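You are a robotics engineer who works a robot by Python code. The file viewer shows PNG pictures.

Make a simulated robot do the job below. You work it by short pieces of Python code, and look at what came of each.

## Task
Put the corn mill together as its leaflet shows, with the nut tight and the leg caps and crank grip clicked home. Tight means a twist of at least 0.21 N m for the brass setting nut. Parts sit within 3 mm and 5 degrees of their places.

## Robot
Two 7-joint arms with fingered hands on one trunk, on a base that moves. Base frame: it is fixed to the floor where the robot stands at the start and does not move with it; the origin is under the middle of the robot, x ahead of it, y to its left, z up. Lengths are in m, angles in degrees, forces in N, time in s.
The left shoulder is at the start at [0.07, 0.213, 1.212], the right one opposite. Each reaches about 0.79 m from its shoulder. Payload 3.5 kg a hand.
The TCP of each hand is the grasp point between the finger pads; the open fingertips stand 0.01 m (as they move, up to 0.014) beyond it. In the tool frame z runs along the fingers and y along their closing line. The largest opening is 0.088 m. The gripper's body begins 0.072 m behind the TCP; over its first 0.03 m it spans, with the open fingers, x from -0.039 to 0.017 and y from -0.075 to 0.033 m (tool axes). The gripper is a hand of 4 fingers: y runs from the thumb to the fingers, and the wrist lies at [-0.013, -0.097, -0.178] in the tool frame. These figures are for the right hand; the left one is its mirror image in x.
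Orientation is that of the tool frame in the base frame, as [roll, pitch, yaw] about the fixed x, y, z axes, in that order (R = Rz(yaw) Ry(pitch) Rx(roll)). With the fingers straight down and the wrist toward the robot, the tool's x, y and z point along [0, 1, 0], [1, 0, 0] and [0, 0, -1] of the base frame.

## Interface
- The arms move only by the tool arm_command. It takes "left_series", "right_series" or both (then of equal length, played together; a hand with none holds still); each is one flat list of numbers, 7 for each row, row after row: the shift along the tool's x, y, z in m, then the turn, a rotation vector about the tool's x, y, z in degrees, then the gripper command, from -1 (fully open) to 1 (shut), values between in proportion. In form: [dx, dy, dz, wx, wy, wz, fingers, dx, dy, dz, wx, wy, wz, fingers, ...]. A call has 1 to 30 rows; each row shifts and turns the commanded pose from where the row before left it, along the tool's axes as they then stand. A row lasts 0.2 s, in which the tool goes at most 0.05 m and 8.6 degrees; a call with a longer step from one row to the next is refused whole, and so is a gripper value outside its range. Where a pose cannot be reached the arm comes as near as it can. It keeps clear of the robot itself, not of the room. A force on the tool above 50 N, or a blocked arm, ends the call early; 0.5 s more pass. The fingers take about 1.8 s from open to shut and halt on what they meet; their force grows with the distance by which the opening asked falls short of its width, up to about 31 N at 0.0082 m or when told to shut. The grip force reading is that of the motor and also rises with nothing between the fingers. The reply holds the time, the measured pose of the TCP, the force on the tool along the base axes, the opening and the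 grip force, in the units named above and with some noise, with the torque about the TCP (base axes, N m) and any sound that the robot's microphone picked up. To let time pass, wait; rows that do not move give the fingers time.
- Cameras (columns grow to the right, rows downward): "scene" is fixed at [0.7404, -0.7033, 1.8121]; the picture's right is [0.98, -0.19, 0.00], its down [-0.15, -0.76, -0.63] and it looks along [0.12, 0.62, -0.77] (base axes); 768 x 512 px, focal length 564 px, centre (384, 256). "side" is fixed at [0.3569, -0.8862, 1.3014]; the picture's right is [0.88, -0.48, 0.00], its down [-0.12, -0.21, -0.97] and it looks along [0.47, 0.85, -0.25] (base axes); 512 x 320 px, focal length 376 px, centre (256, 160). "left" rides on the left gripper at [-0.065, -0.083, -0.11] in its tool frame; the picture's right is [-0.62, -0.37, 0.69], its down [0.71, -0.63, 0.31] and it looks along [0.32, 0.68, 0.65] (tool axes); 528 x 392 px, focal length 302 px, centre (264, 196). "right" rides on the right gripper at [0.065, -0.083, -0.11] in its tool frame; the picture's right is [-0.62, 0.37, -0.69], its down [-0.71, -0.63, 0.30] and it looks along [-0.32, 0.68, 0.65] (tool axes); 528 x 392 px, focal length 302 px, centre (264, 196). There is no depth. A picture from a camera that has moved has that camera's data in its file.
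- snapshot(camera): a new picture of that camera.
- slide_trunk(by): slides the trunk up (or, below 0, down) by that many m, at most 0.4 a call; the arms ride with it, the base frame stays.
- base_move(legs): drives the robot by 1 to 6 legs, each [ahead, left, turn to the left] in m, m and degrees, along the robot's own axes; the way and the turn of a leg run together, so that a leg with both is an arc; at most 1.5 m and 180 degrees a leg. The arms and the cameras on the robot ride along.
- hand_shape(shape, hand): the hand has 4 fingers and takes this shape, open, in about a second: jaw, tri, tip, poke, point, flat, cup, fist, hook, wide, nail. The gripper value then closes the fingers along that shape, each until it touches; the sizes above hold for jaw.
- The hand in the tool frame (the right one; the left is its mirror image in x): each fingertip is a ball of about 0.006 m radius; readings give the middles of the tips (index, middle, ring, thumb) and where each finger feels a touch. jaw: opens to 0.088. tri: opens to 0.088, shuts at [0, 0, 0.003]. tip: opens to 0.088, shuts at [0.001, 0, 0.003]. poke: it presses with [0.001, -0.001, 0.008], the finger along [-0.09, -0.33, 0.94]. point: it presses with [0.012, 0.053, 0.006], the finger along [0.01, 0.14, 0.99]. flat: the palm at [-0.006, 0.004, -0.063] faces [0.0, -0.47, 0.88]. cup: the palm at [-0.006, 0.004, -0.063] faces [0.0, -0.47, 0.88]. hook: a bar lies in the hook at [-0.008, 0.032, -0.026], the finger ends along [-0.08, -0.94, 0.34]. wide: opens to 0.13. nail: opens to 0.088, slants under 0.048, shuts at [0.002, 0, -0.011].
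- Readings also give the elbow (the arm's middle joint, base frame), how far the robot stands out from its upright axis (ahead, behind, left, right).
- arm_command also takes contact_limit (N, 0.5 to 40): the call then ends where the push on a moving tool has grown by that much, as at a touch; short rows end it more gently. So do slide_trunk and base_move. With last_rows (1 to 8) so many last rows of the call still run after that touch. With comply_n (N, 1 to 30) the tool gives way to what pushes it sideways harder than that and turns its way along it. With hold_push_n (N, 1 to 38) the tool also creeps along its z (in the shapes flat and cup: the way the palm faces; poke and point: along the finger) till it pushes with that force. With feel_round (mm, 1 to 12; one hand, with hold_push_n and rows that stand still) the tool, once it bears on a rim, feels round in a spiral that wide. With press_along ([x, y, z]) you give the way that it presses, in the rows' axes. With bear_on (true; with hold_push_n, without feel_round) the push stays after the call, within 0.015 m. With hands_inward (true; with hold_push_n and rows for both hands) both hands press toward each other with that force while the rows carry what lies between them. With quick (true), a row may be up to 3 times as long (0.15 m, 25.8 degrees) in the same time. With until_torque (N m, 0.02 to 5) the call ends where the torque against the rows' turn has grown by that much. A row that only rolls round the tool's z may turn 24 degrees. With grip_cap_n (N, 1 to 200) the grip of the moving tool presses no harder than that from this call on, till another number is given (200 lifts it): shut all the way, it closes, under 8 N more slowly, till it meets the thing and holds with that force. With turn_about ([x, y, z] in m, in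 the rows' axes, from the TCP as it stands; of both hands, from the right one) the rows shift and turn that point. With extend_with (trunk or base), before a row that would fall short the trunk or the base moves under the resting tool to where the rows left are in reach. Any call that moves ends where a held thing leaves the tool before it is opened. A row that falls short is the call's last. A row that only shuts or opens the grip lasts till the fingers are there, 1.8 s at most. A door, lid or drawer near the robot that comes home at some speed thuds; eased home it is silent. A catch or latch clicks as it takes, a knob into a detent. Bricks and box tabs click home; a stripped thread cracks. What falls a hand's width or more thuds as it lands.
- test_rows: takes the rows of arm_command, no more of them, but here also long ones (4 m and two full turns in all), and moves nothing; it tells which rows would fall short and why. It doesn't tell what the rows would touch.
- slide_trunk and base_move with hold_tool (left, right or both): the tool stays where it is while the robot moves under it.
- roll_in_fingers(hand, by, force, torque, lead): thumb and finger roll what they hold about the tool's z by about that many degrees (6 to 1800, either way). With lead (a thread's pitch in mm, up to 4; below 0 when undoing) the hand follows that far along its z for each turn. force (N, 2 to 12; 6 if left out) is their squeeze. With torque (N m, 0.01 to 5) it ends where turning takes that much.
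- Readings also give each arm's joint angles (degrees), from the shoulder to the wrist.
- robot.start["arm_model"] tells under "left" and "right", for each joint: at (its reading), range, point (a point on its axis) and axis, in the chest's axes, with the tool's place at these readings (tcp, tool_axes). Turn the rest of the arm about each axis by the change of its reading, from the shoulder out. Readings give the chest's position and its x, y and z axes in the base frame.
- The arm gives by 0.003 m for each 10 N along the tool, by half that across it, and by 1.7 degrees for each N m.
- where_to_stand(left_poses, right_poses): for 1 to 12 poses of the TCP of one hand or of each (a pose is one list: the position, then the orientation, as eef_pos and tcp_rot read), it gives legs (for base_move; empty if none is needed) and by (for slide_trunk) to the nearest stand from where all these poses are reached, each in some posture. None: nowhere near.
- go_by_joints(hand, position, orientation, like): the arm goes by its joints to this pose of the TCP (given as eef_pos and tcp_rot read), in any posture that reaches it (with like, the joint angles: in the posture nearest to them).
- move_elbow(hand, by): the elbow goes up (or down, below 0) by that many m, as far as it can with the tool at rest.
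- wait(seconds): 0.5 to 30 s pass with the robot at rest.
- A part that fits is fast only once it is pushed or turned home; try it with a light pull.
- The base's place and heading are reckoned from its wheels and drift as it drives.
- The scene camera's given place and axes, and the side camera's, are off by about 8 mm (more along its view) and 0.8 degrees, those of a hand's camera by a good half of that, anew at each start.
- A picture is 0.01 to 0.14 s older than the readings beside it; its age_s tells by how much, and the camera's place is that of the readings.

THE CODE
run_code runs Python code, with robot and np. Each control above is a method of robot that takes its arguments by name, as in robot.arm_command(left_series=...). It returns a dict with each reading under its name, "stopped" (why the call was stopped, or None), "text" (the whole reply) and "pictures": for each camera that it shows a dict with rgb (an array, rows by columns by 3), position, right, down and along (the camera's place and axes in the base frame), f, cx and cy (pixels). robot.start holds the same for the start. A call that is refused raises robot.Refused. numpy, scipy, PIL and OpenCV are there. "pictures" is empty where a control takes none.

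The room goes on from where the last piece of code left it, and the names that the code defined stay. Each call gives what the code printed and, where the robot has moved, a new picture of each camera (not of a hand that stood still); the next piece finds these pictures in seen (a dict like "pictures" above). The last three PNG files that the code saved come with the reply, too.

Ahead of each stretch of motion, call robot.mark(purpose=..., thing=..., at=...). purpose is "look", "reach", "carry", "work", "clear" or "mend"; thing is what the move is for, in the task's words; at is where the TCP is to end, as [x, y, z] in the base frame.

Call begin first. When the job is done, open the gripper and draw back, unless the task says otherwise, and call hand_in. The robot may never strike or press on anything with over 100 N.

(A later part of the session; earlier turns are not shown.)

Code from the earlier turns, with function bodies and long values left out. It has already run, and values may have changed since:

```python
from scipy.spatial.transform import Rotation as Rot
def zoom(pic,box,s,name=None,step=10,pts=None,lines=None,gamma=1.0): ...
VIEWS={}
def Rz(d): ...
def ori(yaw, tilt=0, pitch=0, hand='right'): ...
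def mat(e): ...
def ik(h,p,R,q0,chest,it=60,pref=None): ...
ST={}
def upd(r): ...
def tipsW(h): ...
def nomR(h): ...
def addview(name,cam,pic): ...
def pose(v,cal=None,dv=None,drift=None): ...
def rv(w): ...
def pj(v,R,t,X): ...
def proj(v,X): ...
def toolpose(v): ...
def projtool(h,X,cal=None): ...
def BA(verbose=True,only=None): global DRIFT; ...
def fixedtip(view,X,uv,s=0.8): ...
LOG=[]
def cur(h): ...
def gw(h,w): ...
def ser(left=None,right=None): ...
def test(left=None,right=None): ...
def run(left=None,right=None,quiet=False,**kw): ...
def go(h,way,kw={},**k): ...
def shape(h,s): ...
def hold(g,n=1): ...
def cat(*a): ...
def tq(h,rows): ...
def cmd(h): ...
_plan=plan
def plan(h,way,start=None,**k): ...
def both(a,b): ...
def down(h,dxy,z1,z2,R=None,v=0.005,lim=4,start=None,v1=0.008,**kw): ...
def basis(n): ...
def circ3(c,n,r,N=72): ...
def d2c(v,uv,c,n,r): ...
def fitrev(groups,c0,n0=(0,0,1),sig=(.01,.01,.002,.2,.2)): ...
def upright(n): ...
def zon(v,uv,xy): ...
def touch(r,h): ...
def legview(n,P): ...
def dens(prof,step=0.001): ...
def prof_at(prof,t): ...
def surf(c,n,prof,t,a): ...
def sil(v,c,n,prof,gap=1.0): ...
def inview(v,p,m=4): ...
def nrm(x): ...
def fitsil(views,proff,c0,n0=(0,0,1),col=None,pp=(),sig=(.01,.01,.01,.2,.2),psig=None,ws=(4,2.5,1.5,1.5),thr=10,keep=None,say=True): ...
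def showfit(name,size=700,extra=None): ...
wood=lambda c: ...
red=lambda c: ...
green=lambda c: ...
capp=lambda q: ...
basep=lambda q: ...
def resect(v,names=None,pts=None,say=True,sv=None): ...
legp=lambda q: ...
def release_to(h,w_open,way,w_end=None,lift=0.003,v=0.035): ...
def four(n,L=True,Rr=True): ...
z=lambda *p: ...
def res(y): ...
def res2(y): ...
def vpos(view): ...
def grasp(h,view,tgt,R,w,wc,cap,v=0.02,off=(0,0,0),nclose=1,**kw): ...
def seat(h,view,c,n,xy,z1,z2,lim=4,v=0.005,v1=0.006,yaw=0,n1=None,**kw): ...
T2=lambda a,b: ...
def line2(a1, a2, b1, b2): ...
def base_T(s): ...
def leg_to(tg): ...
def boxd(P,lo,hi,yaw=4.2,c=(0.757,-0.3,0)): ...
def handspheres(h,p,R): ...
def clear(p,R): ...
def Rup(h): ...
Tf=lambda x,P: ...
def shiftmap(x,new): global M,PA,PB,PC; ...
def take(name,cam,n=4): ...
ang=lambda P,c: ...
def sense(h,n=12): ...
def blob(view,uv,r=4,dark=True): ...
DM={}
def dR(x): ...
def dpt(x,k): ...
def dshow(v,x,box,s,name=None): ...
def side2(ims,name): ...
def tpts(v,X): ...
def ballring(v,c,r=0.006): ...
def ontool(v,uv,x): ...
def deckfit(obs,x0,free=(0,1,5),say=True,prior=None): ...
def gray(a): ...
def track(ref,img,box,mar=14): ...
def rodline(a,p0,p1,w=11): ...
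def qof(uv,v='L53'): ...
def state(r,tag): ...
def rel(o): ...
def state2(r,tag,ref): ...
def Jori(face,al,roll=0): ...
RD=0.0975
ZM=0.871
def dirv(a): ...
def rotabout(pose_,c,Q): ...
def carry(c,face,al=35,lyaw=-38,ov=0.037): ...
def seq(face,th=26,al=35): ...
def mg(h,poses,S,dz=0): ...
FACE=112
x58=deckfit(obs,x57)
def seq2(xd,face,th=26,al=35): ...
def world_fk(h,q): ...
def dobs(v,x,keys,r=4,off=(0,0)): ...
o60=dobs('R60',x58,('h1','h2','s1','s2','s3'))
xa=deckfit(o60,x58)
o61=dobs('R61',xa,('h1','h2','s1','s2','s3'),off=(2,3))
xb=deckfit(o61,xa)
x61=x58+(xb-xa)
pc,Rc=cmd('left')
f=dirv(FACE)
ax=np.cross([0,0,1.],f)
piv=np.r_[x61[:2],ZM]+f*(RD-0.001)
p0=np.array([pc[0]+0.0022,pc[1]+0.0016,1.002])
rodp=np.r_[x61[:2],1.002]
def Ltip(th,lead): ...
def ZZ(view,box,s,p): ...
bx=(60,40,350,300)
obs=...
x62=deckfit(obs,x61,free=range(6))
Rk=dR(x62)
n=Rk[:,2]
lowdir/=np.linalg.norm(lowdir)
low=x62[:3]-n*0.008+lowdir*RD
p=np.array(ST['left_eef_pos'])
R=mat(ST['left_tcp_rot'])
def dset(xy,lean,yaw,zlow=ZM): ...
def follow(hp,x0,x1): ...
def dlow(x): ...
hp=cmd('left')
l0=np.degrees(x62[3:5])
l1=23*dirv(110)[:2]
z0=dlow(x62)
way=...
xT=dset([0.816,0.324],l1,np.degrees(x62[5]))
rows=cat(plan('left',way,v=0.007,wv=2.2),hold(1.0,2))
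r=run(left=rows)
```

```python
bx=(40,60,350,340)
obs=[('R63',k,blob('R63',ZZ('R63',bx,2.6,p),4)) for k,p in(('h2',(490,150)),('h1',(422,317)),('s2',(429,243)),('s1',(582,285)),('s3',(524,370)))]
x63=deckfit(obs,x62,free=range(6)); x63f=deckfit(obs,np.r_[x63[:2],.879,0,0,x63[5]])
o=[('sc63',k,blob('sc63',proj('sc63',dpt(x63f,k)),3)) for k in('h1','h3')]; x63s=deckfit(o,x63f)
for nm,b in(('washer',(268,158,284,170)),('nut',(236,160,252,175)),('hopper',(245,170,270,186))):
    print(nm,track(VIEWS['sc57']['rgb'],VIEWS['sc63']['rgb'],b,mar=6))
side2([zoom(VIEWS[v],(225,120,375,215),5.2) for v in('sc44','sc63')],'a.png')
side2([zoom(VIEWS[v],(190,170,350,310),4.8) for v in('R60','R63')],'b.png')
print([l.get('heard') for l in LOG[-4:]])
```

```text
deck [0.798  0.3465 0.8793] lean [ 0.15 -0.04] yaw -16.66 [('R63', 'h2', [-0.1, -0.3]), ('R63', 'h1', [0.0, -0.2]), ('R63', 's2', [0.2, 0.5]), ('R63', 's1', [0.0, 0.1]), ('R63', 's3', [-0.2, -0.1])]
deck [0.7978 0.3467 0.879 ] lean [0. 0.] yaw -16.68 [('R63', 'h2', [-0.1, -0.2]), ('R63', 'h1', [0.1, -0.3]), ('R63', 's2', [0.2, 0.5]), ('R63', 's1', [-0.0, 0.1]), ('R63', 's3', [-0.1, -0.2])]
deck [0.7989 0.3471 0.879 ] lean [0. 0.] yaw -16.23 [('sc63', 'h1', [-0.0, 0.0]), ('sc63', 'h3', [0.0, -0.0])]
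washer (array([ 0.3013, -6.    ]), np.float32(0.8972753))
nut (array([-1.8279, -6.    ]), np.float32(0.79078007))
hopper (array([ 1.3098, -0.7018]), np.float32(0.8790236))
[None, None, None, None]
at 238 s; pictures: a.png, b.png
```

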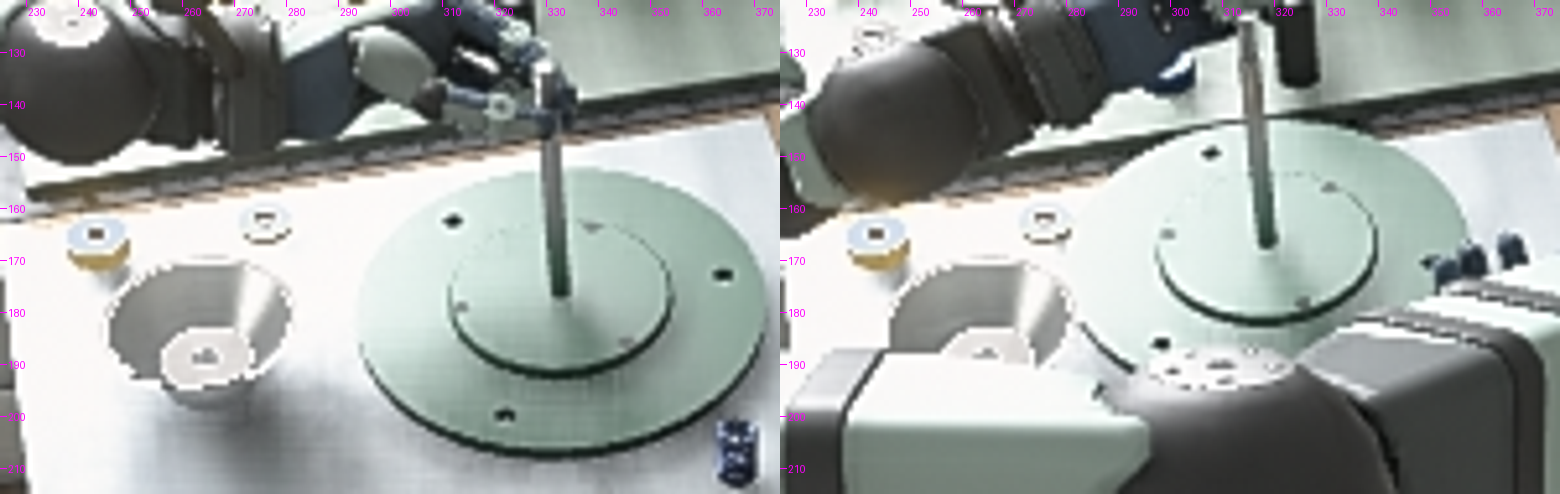

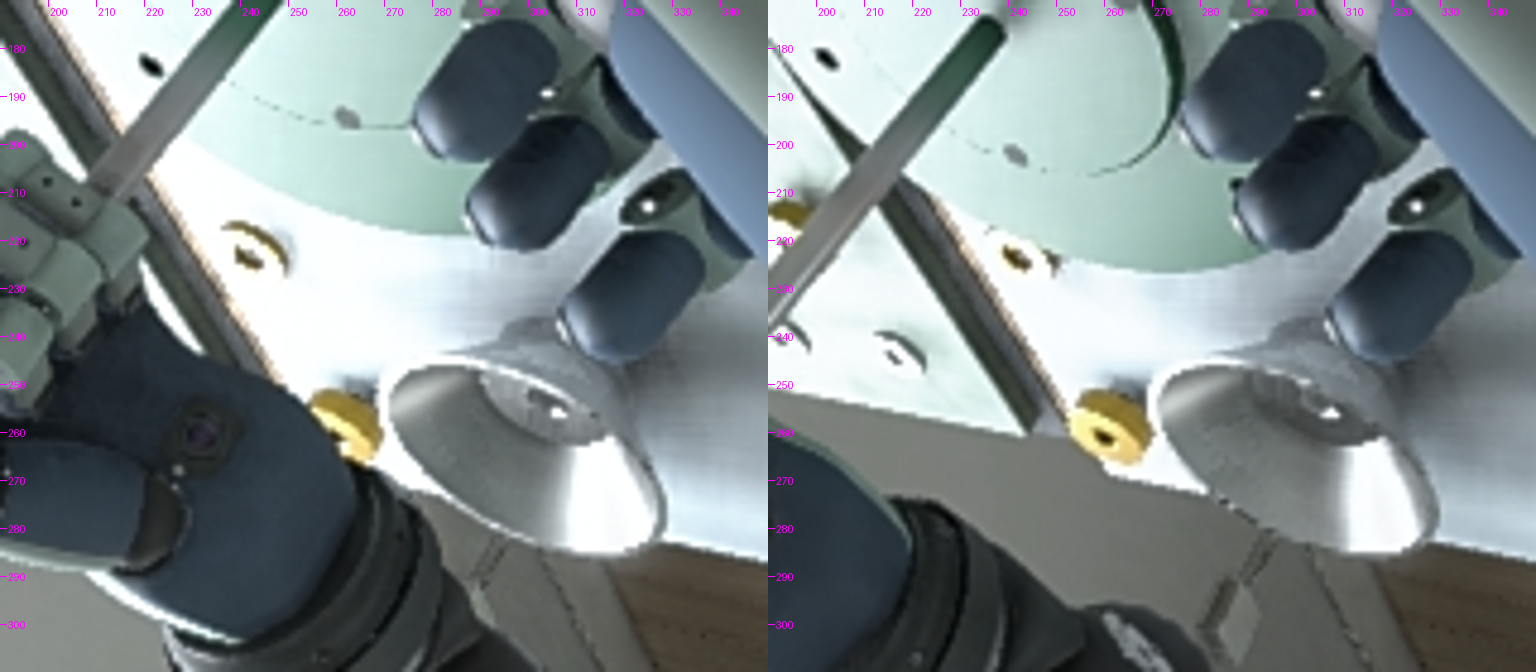

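```python
x63=x63f.copy(); FACE=105
UT=np.array([0,.882,.471]); NT=np.array([0,-.471,.882]); RODP=np.array([-0.007,0.006,-0.048])
def Ldeep(yaw,roll=13):
    R=ori(yaw,90,hand='left'); best=None
    for s in(1,-1):
        Rr=R@Rot.from_rotvec(UT*np.radians(roll)*s).as_matrix(); d=Rr.T@[0,0,1.]
        if d@NT>0: best=Rr
    return best
RL=Ldeep(56); print('up in tool',RL.T@[0,0,1.]); rod=np.r_[x63[:2],0.986]
def at(dn,du=0,dz=0): return rod+[0,0,dz]-RL@(RODP+NT*dn+UT*du)
pg=at(0.002); print('tcp',pg,'wrist',pg+RL@[0.013,-0.097,-0.178])
pc,Rc=cmd('left'); print(pc, Rc.T@(dpt(x63,'sp')-pc))
up1=pc+[0,0.004,0.012]
way=[(up1,Rc),(at(0.030,-0.012,0.040),Rot.from_matrix(RL).as_matrix()@Rot.from_rotvec(Rot.from_matrix(RL.T@Rc).as_rotvec()*0.5).as_matrix()),(at(0.022,-0.008,0.008),RL),(pg,RL)]
a=_plan('left',way[:1],start=(pc,Rc),n=2,ease=False); b=_plan('left',way[1:],start=way[0],v=0.008,wv=4); b[:,6]=-1
rows=cat(a,hold(-1.0,1),b)
# where the rod lies in the hand along the way
p,R=pc.copy(),Rc.copy()
for row in rows:
    p=p+R@row[:3]; R=R@Rot.from_rotvec(np.radians(row[3:6])).as_matrix(); t=R.T@(np.r_[x63[:2],1.016]-p); d=R.T@[0,0,1.]
    o=[]
    for xx in(-0.025,-0.007,0.024):
        q=t+d*(xx-t[0])/d[0]-[0,0.004,-0.063]; o.append((int(q@UT*1e3),int(q@NT*1e3)) if xx>t[0] else None)
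    print(round(t[0]*1e3),o,np.round(p+R@[0.013,-0.097,-0.178],3))
test(left=rows)
```

```text
up in tool [-0.9744 -0.106   0.1984]
tcp [0.8336 0.3163 0.9889] wrist [0.6345 0.3303 0.9512]
[0.8356 0.3502 1.0577] [ 0.026  -0.0081 -0.0505]
31 [None, None, None] [0.645 0.326 0.998]
37 [None, None, None] [0.645 0.328 1.004]
37 [None, None, None] [0.645 0.328 1.004]
35 [None, None, None] [0.644 0.329 1.002]
31 [None, None, None] [0.643 0.331 0.997]
26 [None, None, None] [0.641 0.333 0.991]
20 [None, None, (-4, 26)] [0.639 0.336 0.986]
14 [None, None, (-3, 26)] [0.638 0.338 0.98 ]
7 [None, None, (-2, 26)] [0.637 0.339 0.975]
1 [None, None, (-1, 26)] [0.636 0.341 0.97 ]
-7 [None, None, (-1, 27)] [0.635 0.344 0.965]
-15 [None, (-1, 38), (0, 27)] [0.634 0.347 0.96 ]
-22 [None, (0, 37), (0, 28)] [0.633 0.349 0.955]
-28 [(0, 39), (0, 35), (0, 27)] [0.633 0.351 0.954]
-30 [(2, 35), (2, 31), (2, 24)] [0.633 0.348 0.953]
-33 [(5, 28), (5, 24), (5, 16)] [0.633 0.34  0.952]
-35 [(7, 21), (7, 17), (7, 10)] [0.634 0.334 0.951]
-36 [(8, 18), (8, 14), (8, 7)] [0.634 0.33  0.951]
TEST every row is in reach
left fingertips at the last pose, as now bent (base frame): [[0.788, 0.348, 0.985], [0.787, 0.344, 0.97], [0.782, 0.343, 0.955], [0.825, 0.379, 1.009]]
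at 238 s; pictures: scene, side
```

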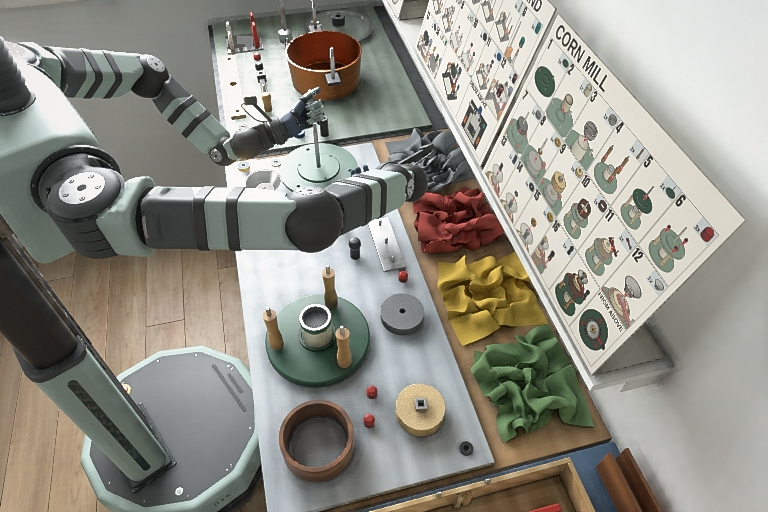

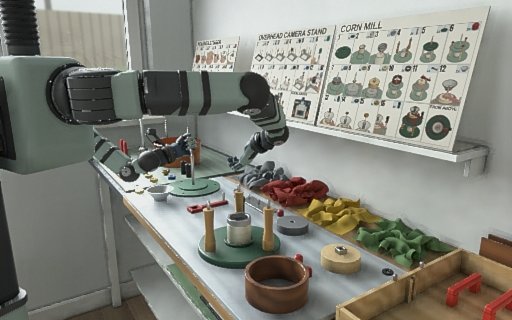

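```python
robot.mark(purpose='mend',thing='deck plate',at=pg.tolist())
r=run(left=rows[:3],quiet=True)
r=run(left=rows[3:],contact_limit=4); touch(r,'left')
if not r['stopped']:
    r=run(left=hold(1.0,12),grip_cap_n=200); touch(r,'left'); print(r.get('left_mean force'))
four('64')
side2([dshow('R64',x63,(80,60,350,320),2.8),zoom(VIEWS['sd64'],(120,125,240,215),6.5)],'a.png')
```

```text
t 244.3 stopped None
  > left joints allow a turn about the tool's z of: [30.0, -160.0]
  left [0.8339, 0.3176, 0.9889] [-29.4, 76.9, -63.5] F [0.0, 0.1, 0.4] T [0.02, -0.02, 0.03] w 0.0399 g 0.1 q [64.6, 17.2, 52.5, 74.1, -64.2, 33.2, -6.8] el [0.4503, 0.448, 1.1077]
   cam-tcp [0.8347 0.3158 0.9882] [-29.2   76.91 -63.51]
[[-0.0068, 0.0279, -0.0134], [0.0084, 0.0314, -0.0087], [0.0237, 0.0247, -0.013], [-0.0404, 0.041, -0.0356]] []
t 248.6 stopped None
  > left joints allow a turn about the tool's z of: [30.0, -160.0]
  left [0.8363, 0.3146, 0.9897] [-29.3, 76.8, -63.4] F [1.9, -3.7, -0.3] T [-0.06, -0.15, 0.14] w 0.0 g 30.8 q [64.4, 16.8, 52.6, 73.8, -64.3, 33.3, -6.8] el [0.4495, 0.4459, 1.1038]
   cam-tcp [0.8366 0.3146 0.9889] [-28.75  76.76 -62.97]
[[-0.0059, -0.0013, -0.0478], [0.009, -0.002, -0.0556], [0.0227, -0.0043, -0.0595], [-0.041, 0.0404, -0.0362]] ['left_touch: [[-0.0075, 0.0011, -0.0488], [0.0082, 0.0018, -0.0557], [0.024, 0.013, -0.0578], [-0.0238, 0.0045, -0.0526]]']
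[2.89, -2.55, 0.32]
at 249 s; pictures: scene, left, side, a.png
```

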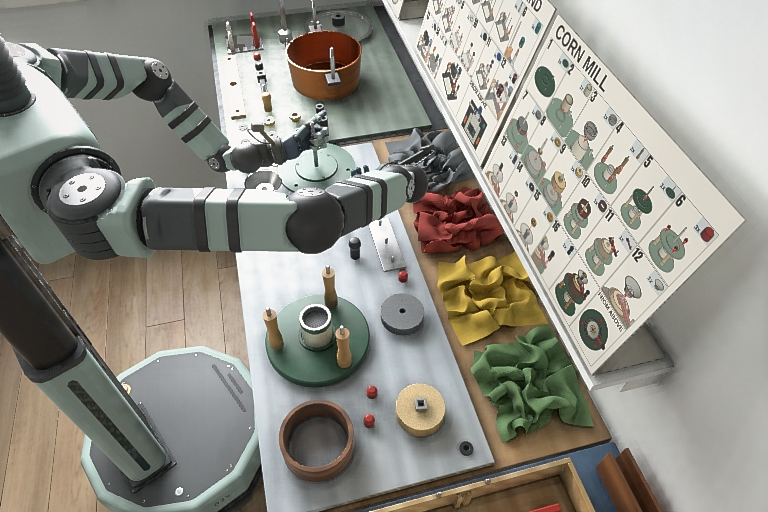

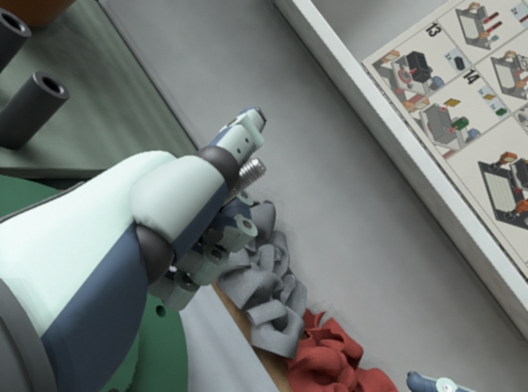

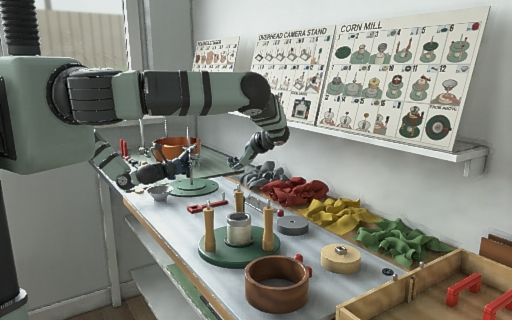

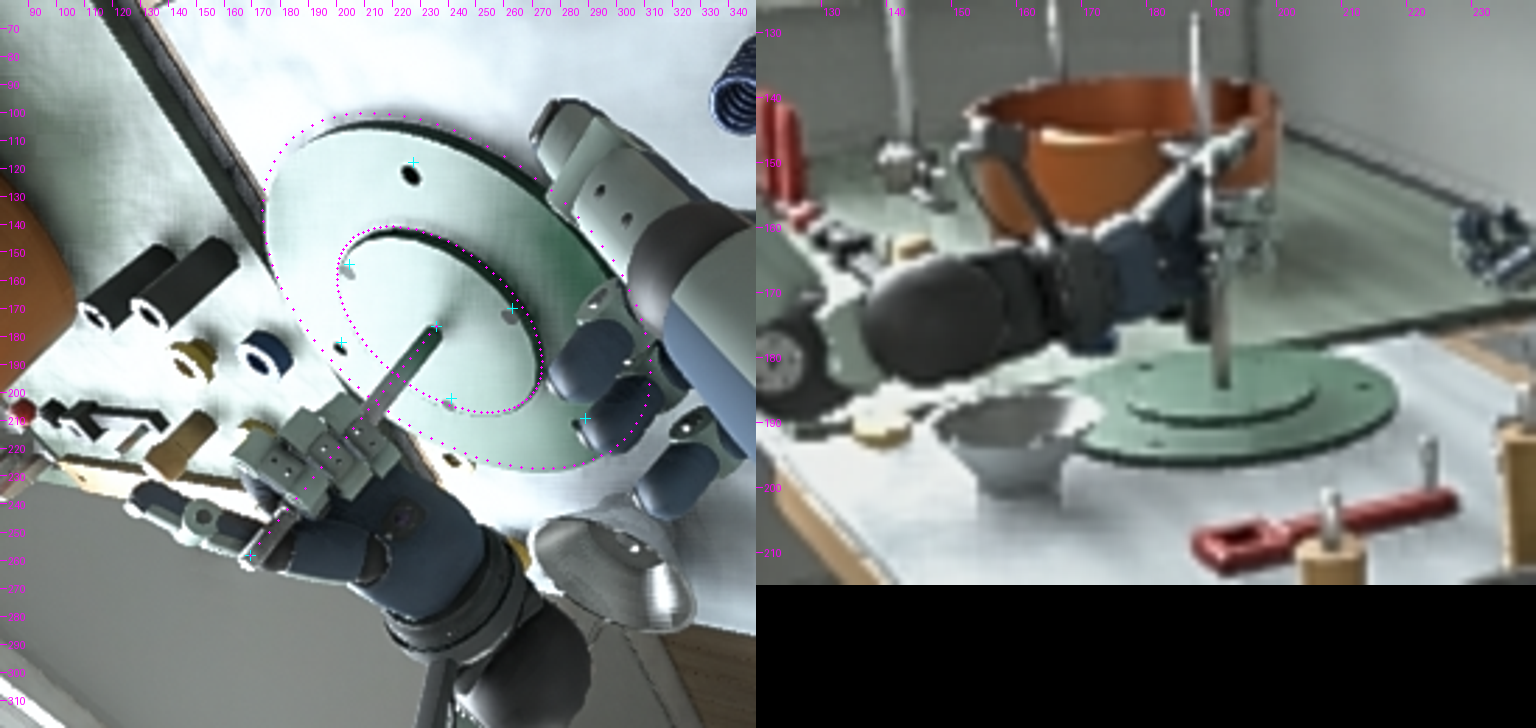

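```python
pc,Rc=cmd('left'); way=[(pc+[0.005,-0.005,0.002],Rc),(pc+[0.013,-0.014,0.012],Rc)]
robot.mark(purpose='carry',thing='deck plate',at=way[-1][0].tolist())
r=run(left=cat(plan('left',way,v=0.004),hold(1.0,3))); touch(r,'left'); print(r.get('left_mean force'))
four('65')
BT=(232,150,272,186); print('rod top in hand',track(VIEWS['L64']['rgb'],VIEWS['L65']['rgb'],(244,154,268,180),mar=24))
side2([dshow('R65',x63,(80,60,350,320),2.8),zoom(VIEWS['sd65'],(120,125,240,215),6.5)],'a.png')
side2([zoom(VIEWS[v],(180,110,300,260),5) for v in('L64','L65')],'b.png')
```

```text
t 251.3 stopped None
  > left joints allow a turn about the tool's z of: [30.0, -160.0]
  left [0.8466, 0.3029, 1.0013] [-28.9, 77.0, -62.9] F [1.3, -0.2, -5.8] T [-0.11, -0.5, -0.02] w 0.0 g 31.1 q [65.9, 15.1, 53.6, 74.1, -62.4, 35.2, -7.1] el [0.4612, 0.4442, 1.1116]
   cam-tcp [0.8479 0.3046 1.0001] [-28.38  77.06 -62.49]
[[-0.0066, -0.0018, -0.056], [0.0092, -0.0016, -0.057], [0.0235, -0.004, -0.0621], [-0.0416, 0.0411, -0.0346]] ['left_touch: [[-0.0064, 0.0014, -0.0535], [0.0097, 0.002, -0.0561], [0.0239, 0.0123, -0.056], [-0.0272, 0.0071, -0.0498]]']
[0.15, 0.05, -6.58]
rod top in hand (array([-2.6642,  5.0437]), np.float32(0.67932665))
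at 251 s; pictures: scene, left, side, a.png, b.png
```

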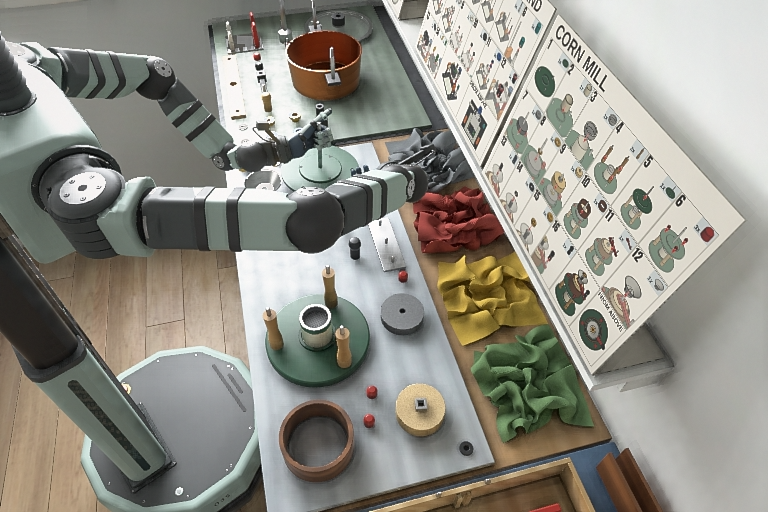

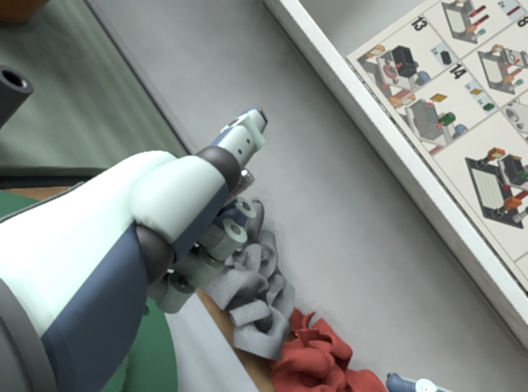

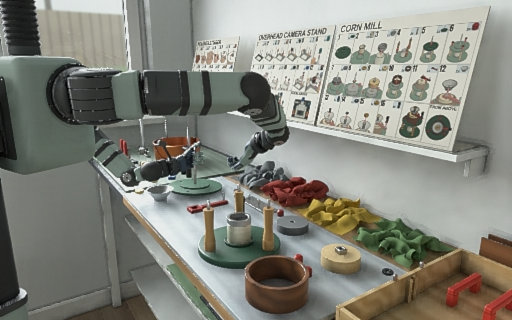

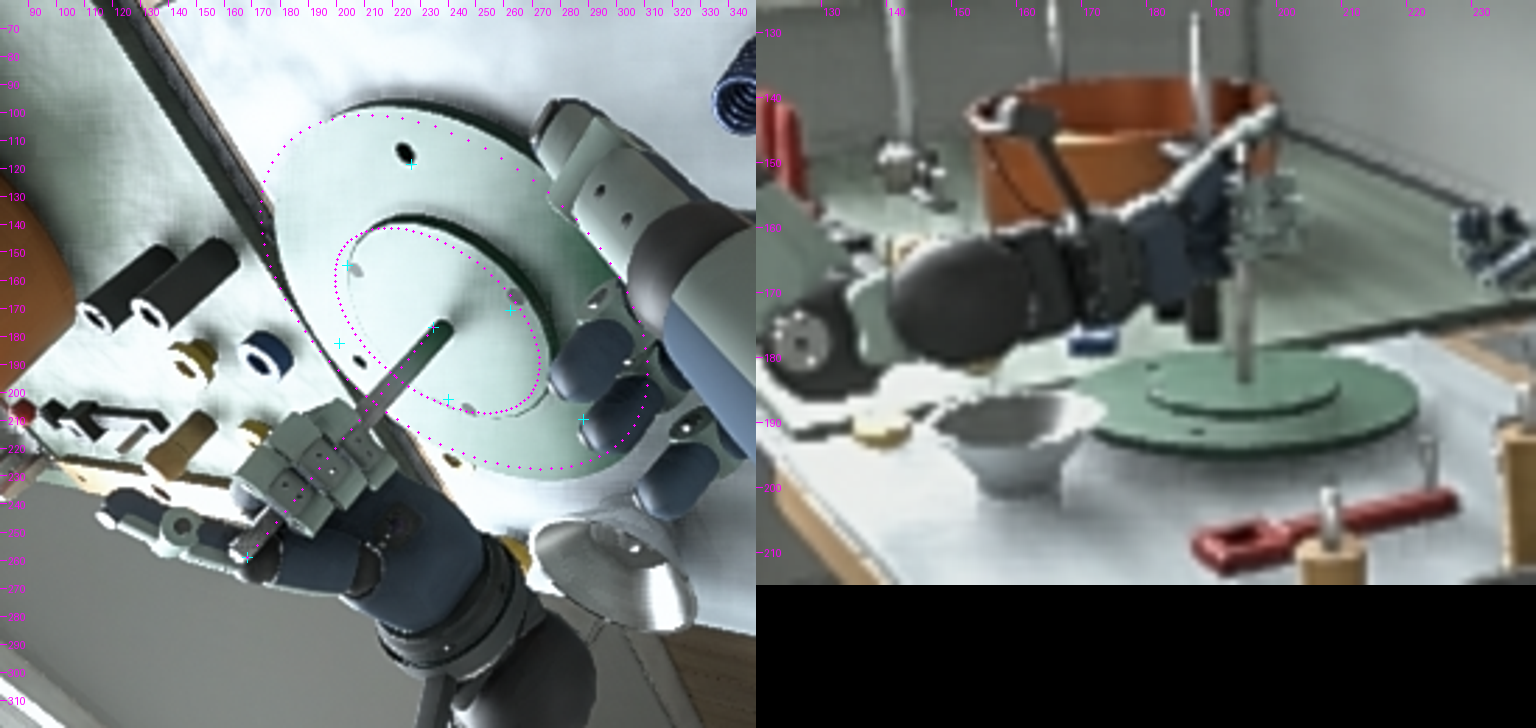

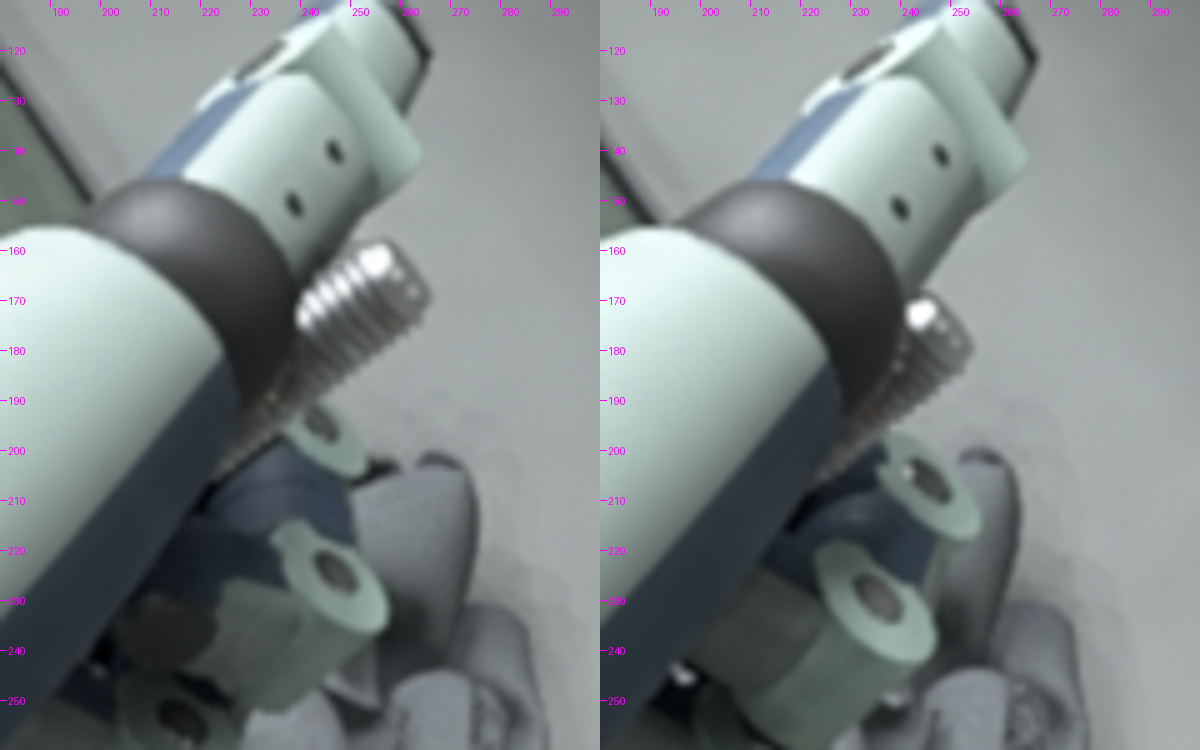

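```python
bx=(80,60,350,320)
obs=[('R65',k,blob('R65',ZZ('R65',bx,2.8,p),4)) for k,p in(('h2',(404,152)),('h1',(360,361)),('s2',(355,269)),('s1',(515,296)),('s3',(468,408)))]
obs+=[('R65','sp',ZZ('R65',bx,2.8,(238,551)))]
x65=deckfit(obs,x63,free=range(6))
def dinfo(x):
    n=dR(x)[:,2]; p=np.array(ST['left_eef_pos']); R=mat(ST['left_tcp_rot'])
    print('tilt %.1f toward %.0f lowest z %.4f'%(np.degrees(np.arccos(n[2])),np.degrees(np.arctan2(n[1],n[0])),dlow(x)),'top in tool',R.T@(dpt(x,'sp')-p),'dir',R.T@n)
dinfo(x65)
side2([dshow('R65',x65,(80,60,350,320),2.6),dshow('sc65',x65,(240,95,380,215),5.6)],'a.png')
```

```text
deck [0.8009 0.3362 0.8836] lean [3.28 1.19] yaw -8.59 [('R65', 'h2', [-0.1, -0.0]), ('R65', 'h1', [0.2, -0.1]), ('R65', 's2', [0.2, 0.3]), ('R65', 's1', [0.1, -0.2]), ('R65', 's3', [-0.5, 0.0]), ('R65', 'sp', [-0.0, 0.1])]
tilt 3.5 toward 20 lowest z 0.8697 top in tool [-0.0283  0.0062 -0.047 ] dir [-0.9708 -0.0593  0.2323]
at 251 s; pictures: a.png
```

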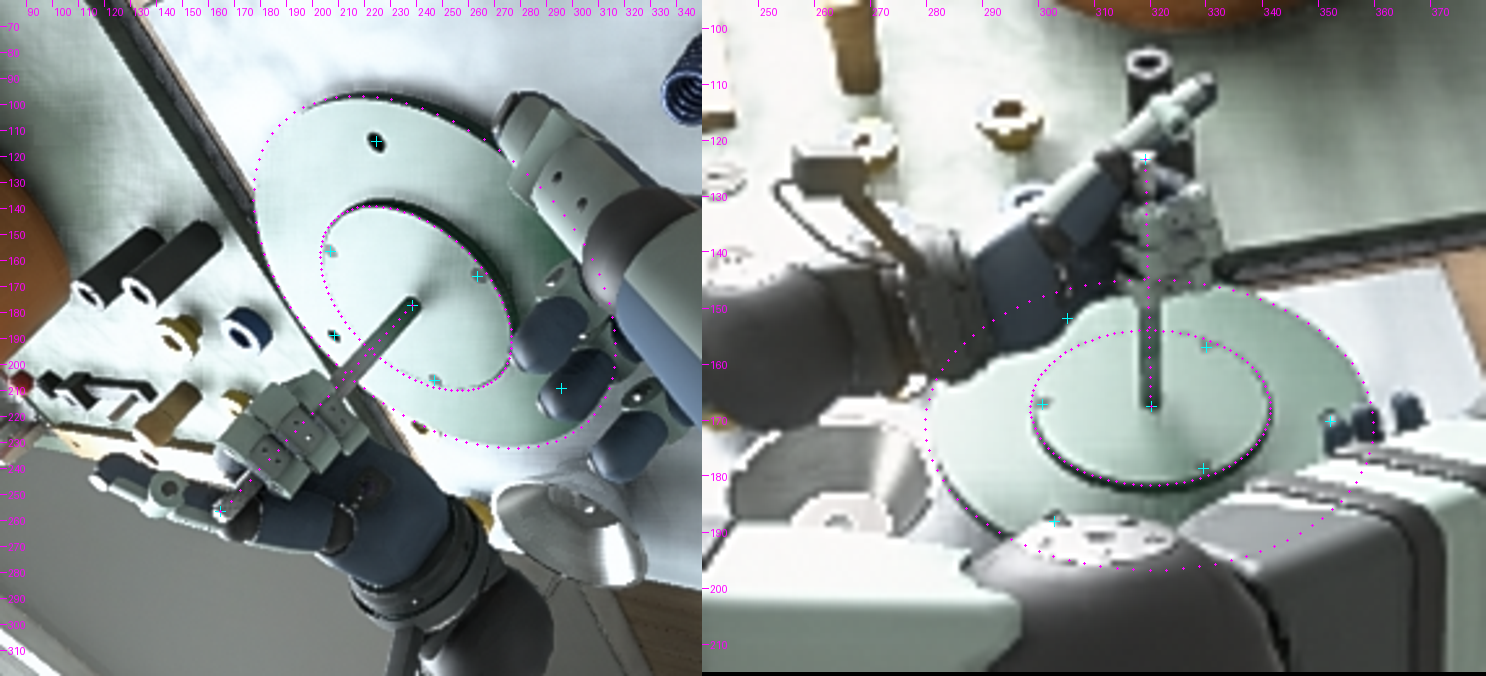

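```python
def tip_to(x0,xy,lean,dz=-0.002,us=(0.3,0.6,1)):
    hp=cmd('left'); l0=np.degrees(x0[3:5]); z0=dlow(x0)
    xs=[dset(x0[:2]+u*(np.array(xy)-x0[:2]),l0+u*(np.array(lean)-l0),np.degrees(x0[5]),z0+dz*min(1,2*u)) for u in us]
    return [follow(hp,x0,x) for x in xs],dset(xy,lean,np.degrees(x0[5]))
way,xT=tip_to(x65,[0.810,0.320],11*dirv(100)[:2],us=(0.15,0.3,0.6,1))
rows=cat(plan('left',way,v=0.006,wv=2.0),hold(1.0,2))
robot.mark(purpose='work',thing='deck plate',at=way[-1][0].tolist())
r=run(left=rows); touch(r,'left'); print(r.get('left_mean force'))
four('66')
side2([dshow('R66',xT,(80,60,350,320),2.8),dshow('sd66',xT,(130,120,250,215),6.5)],'a.png')
```

```text
t 253.3 stopped None
  > left joints allow a turn about the tool's z of: [30.0, -160.0]
  left [0.8448, 0.3065, 1.019] [-28.4, 66.5, -62.1] F [0.4, -0.1, -7.2] T [-0.07, -0.35, 0.01] w 0.0 g 30.9 q [63.3, 14.0, 56.1, 71.8, -67.2, 33.4, -1.7] el [0.4602, 0.4339, 1.1014]
   cam-tcp [0.8456 0.3079 1.018 ] [-28.22  66.41 -62.08]
[[-0.0061, -0.0011, -0.0549], [0.0092, -0.0016, -0.057], [0.0235, -0.004, -0.0621], [-0.0333, 0.0439, -0.0363]] ['left_touch: [[-0.0063, -0.0005, -0.0476], [0.0091, 0.0005, -0.055], [0.0236, 0.0116, -0.0563], -]']
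[0.29, 0.64, -7.05]
at 253 s; pictures: scene, left, side, a.png
```

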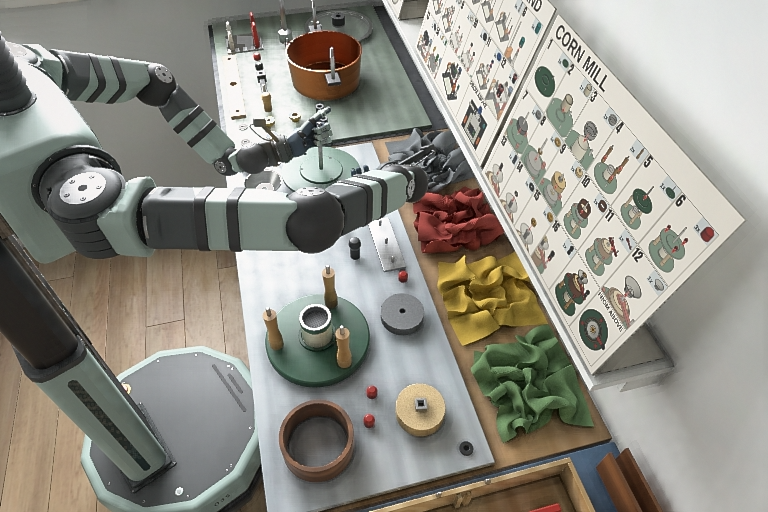

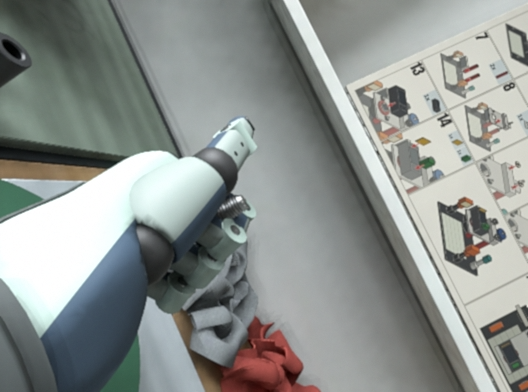

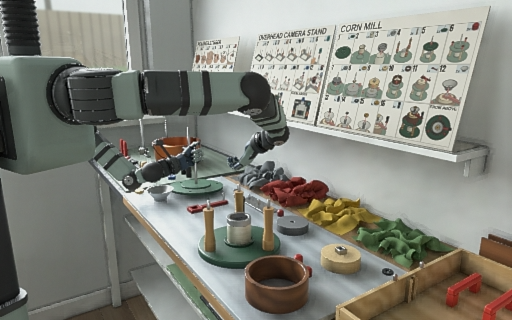

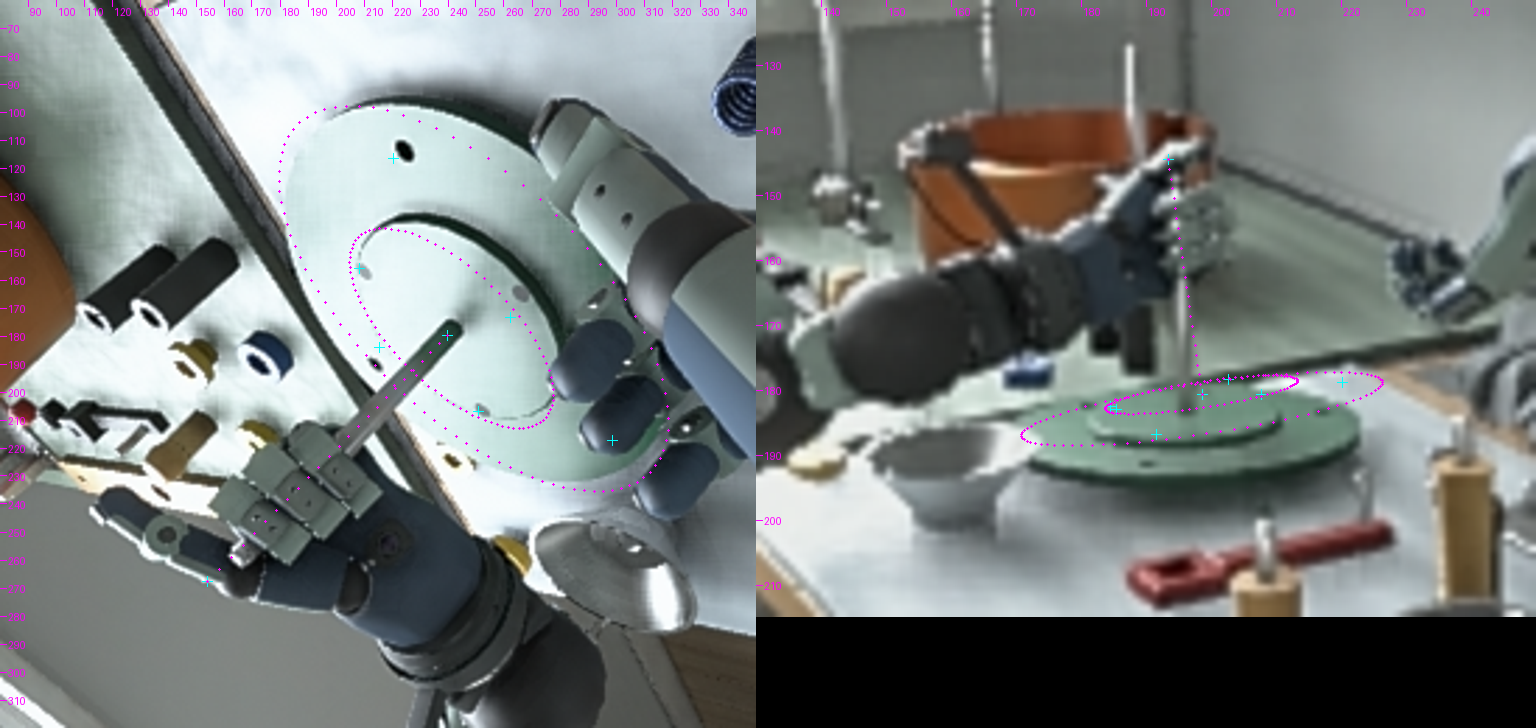

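```python
obs=[('R66',k,blob('R66',ZZ('R66',bx,2.8,p),4)) for k,p in(('h2',(404,150)),('h1',(376,364)),('s2',(364,271)),('s1',(520,293)),('s3',(482,409)))]
obs+=[('R66','sp',ZZ('R66',bx,2.8,(240,554)))]
x66=deckfit(obs,x65,free=range(6)); dinfo(x66)
p=np.array(ST['left_eef_pos']); R=mat(ST['left_tcp_rot']); t=R.T@(dpt(x66,'sp')-p); d=R.T@dR(x66)[:,2]
for xx in(-0.007,0.009,0.024,0.032):
    q=t+d*(xx-t[0])/d[0]; print(xx,q*1e3,'u,n',(q-[0,.004,-.063])@UT*1e3,(q-[0,.004,-.063])@NT*1e3)
side2([dshow('R66',x66,(130,170,260,290),6),dshow('L66',x66,(130,150,290,330),4)],'a.png')
```

```text
deck [0.8022 0.3298 0.8844] lean [2.72 3.09] yaw -5.47 [('R66', 'h2', [0.1, -0.1]), ('R66', 'h1', [0.2, -0.0]), ('R66', 's2', [-0.0, 0.3]), ('R66', 's1', [0.0, -0.0]), ('R66', 's3', [-0.3, -0.1]), ('R66', 'sp', [0.0, 0.1])]
tilt 4.1 toward 49 lowest z 0.8694 top in tool [-0.0181  0.0036 -0.0436] dir [-0.9249 -0.119   0.3612]
-0.007 [ -7.       5.0272 -47.9873] u,n 7.976980070443174 12.757435336744615
0.009 [  9.       7.0855 -54.2366] u,n 6.848939660997653 6.276067423937354
0.024 [ 24.       9.0151 -60.0954] u,n 5.7914017771424735 0.1997850056805445
0.032 [ 32.      10.0442 -63.22  ] u,n 5.227381572419715 -3.0408989507230837
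at 253 s; pictures: a.png
```

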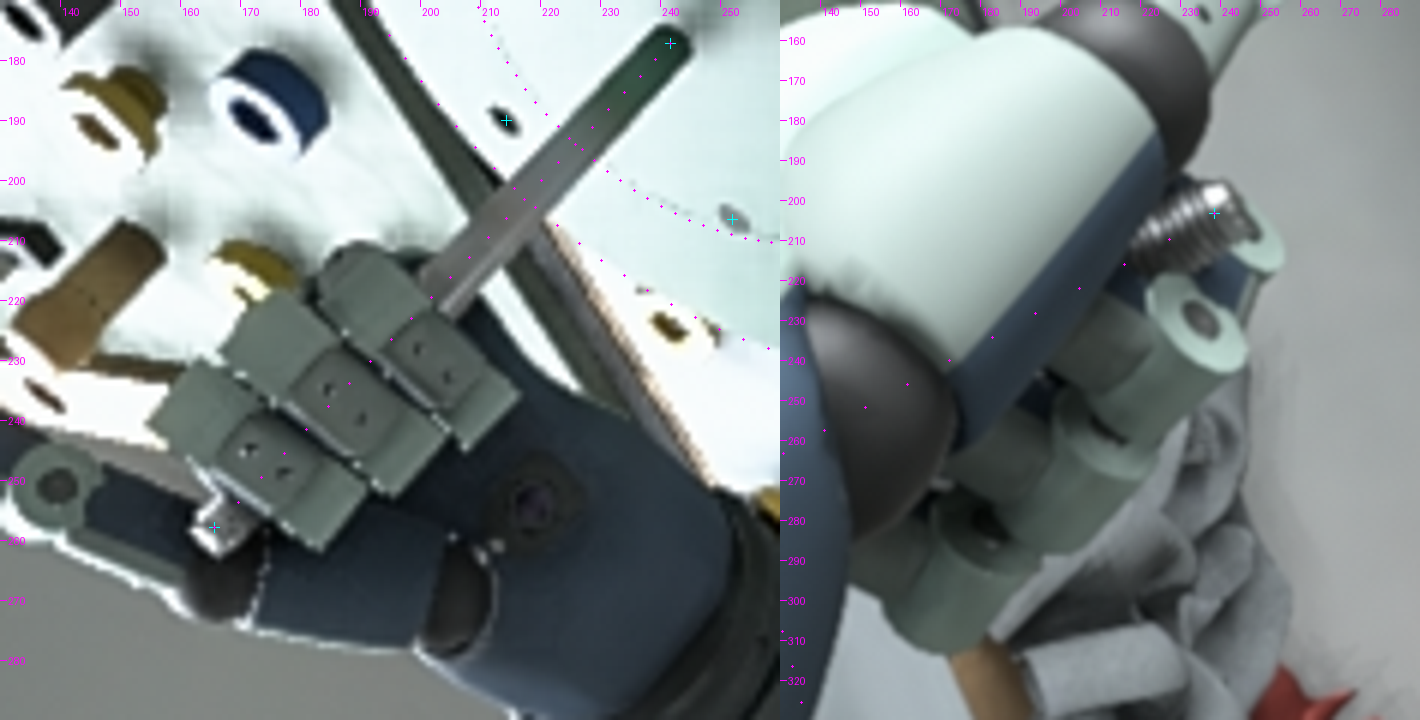

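```python
hp=cmd('left'); xF=dset(x66[:2],[0,0],np.degrees(x66[5]),dlow(x66)-0.001); w0=follow(hp,x66,xF)
def Lseat(yaw,d=(-0.967,-0.062,0.247)):
    R=ori(yaw,90,hand='left'); d=np.array(d)/np.linalg.norm(d); a=np.cross(d,[-1.,0,0]); return R@Rot.from_rotvec(a/np.linalg.norm(a)*np.arcsin(np.linalg.norm(a))).as_matrix()
RL=Lseat(35); print(RL.T@[0,0,1.]); RODP=np.array([-0.007,0.0055,-0.048])
rod=np.r_[x66[:2],0.970]; pg=at(0.0005); print('tcp',pg,'wrist',pg+RL@[0.013,-0.097,-0.178])
Rm=Lseat(45); pm=np.r_[x66[:2],0.993]-Rm@(RODP+NT*0.006)
a=_plan('left',[w0],start=hp,n=3,ease=False); g=-0.6
b=_plan('left',[(pm,Rm),(at(0.004,0,0.006),RL),(pg,RL)],start=w0,v=0.007,wv=3.5); b[:,6]=g
rows=cat(a,hold(g,1),b)
def trace(rows,hp,xy):
    p,R=hp[0].copy(),hp[1].copy()
    for row in rows:
        p=p+R@row[:3]; R=R@Rot.from_rotvec(np.radians(row[3:6])).as_matrix(); t=R.T@(np.r_[xy,1.016]-p); d=R.T@[0,0,1.]; o=[]
        for xx in(-0.025,-0.007,0.024):
            q=t+d*(xx-t[0])/d[0]-[0,0.004,-0.063]; o.append((int(q@UT*1e3),int(q@NT*1e3)) if xx>t[0] else None)
        print(round(t[0]*1e3),o,np.round(p+R@[0.013,-0.097,-0.178],3))
trace(rows,hp,x66[:2]); test(left=rows)
```

```text
[-0.967 -0.062  0.247]
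tcp [0.8253 0.2877 0.9753] wrist [0.6467 0.3701 0.9248]
-16 [None, (2, 15), (1, 1)] [0.649 0.31  0.957]
-19 [None, (4, 13), (3, 0)] [0.648 0.309 0.951]
-22 [None, (7, 12), (5, 0)] [0.647 0.308 0.946]
-22 [None, (7, 12), (5, 0)] [0.647 0.308 0.946]
-22 [None, (7, 13), (5, 1)] [0.646 0.311 0.946]
-23 [None, (7, 15), (5, 3)] [0.644 0.319 0.946]
-24 [None, (7, 16), (5, 6)] [0.642 0.329 0.946]
-27 [(9, 22), (8, 17), (5, 8)] [0.641 0.338 0.946]
-29 [(9, 23), (8, 18), (6, 10)] [0.641 0.348 0.946]
-34 [(9, 23), (8, 18), (6, 10)] [0.641 0.357 0.942]
-39 [(10, 22), (9, 18), (7, 10)] [0.643 0.365 0.936]
-45 [(9, 21), (8, 16), (6, 8)] [0.646 0.373 0.931]
-49 [(9, 19), (8, 14), (6, 6)] [0.646 0.371 0.927]
-51 [(9, 17), (8, 13), (6, 5)] [0.647 0.37  0.925]
TEST every row is in reach
left fingertips at the last pose, as now bent (base frame): [[0.793, 0.332, 0.967], [0.793, 0.33, 0.952], [0.789, 0.329, 0.938], [0.838, 0.349, 0.995]]
at 253 s; pictures: scene, side
```

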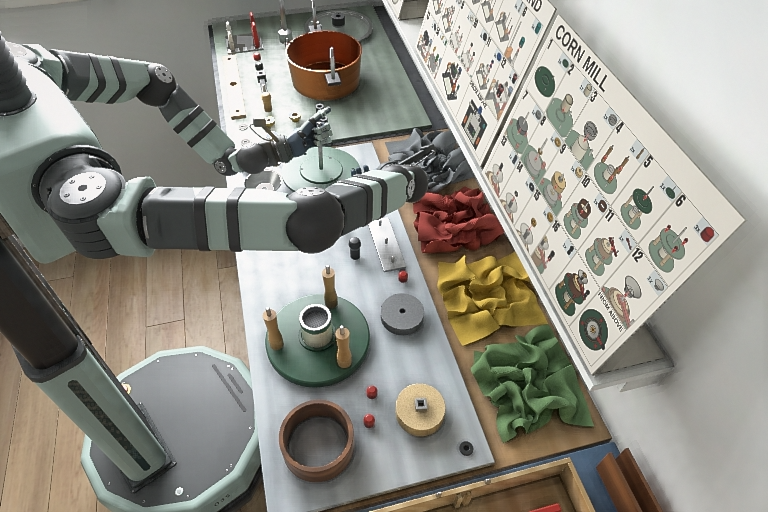

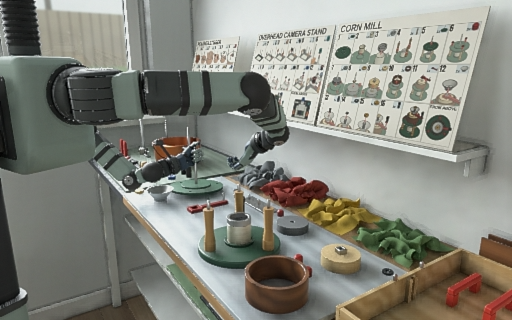

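```python
stc=np.array(ST['chest position']); hd=ST['robot x, y, heading'][2]
ql=np.array(ST['left_joint angles']); p,R,pts=world_fk('left',ql); print(p,ST['left_eef_pos']); print(np.round(pts,3))
d0=np.array(ST['left_eef_pos'])-p
ring=lambda c,r,v:proj(v,circ3(c,(pose(v)[1]-c)/np.linalg.norm(pose(v)[1]-c),r,40))
zoom(VIEWS['sd66'],(95,125,215,215),10,'a.png',lines=[ring(pts[i]+d0,.028,'sd66') for i in(4,5,6)]+[ring(np.array(ST['left_eef_pos'])+R@[0.013,-0.097,-0.178],.01,'sd66')])
for d in((-0.967,-0.062,0.247),(-0.987,-0.04,0.155)):
  for yaw in(35,45):
    RL=Lseat(yaw,d); rod=np.r_[x66[:2],0.972]; pg=at(0.002)
    q=ik('left',Rz(hd).T@(pg-stc),Rz(hd).T@RL,ql,np.zeros(3))[0]; print(d,yaw,np.round(q),np.round(world_fk('left',q)[2][4:]+d0,3).tolist())
```

```text
[0.8449 0.3032 1.0237] [0.8448, 0.3065, 1.019]
[[0.292 0.214 1.246]
 [0.261 0.274 1.246]
 [0.32  0.328 1.208]
 [0.465 0.433 1.101]
 [0.591 0.341 0.941]
 [0.65  0.31  0.967]
 [0.704 0.314 0.976]]
(-0.967, -0.062, 0.247) 35 [ 63.  15.  48.  59. -64.   9.   9.] [[0.583, 0.407, 0.91], [0.646, 0.375, 0.922], [0.698, 0.359, 0.931]]
(-0.967, -0.062, 0.247) 45 [ 62.  14.  49.  63. -66.  20.   2.] [[0.579, 0.38, 0.907], [0.642, 0.347, 0.922], [0.696, 0.341, 0.931]]
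(-0.987, -0.04, 0.155) 35 [ 66.  17.  46.  64. -61.  11.   5.] [[0.582, 0.413, 0.924], [0.645, 0.379, 0.932], [0.697, 0.362, 0.937]]
(-0.987, -0.04, 0.155) 45 [ 65.  16.  48.  67. -62.  22.  -2.] [[0.578, 0.386, 0.921], [0.64, 0.351, 0.932], [0.694, 0.343, 0.937]]
at 253 s; pictures: a.png
```

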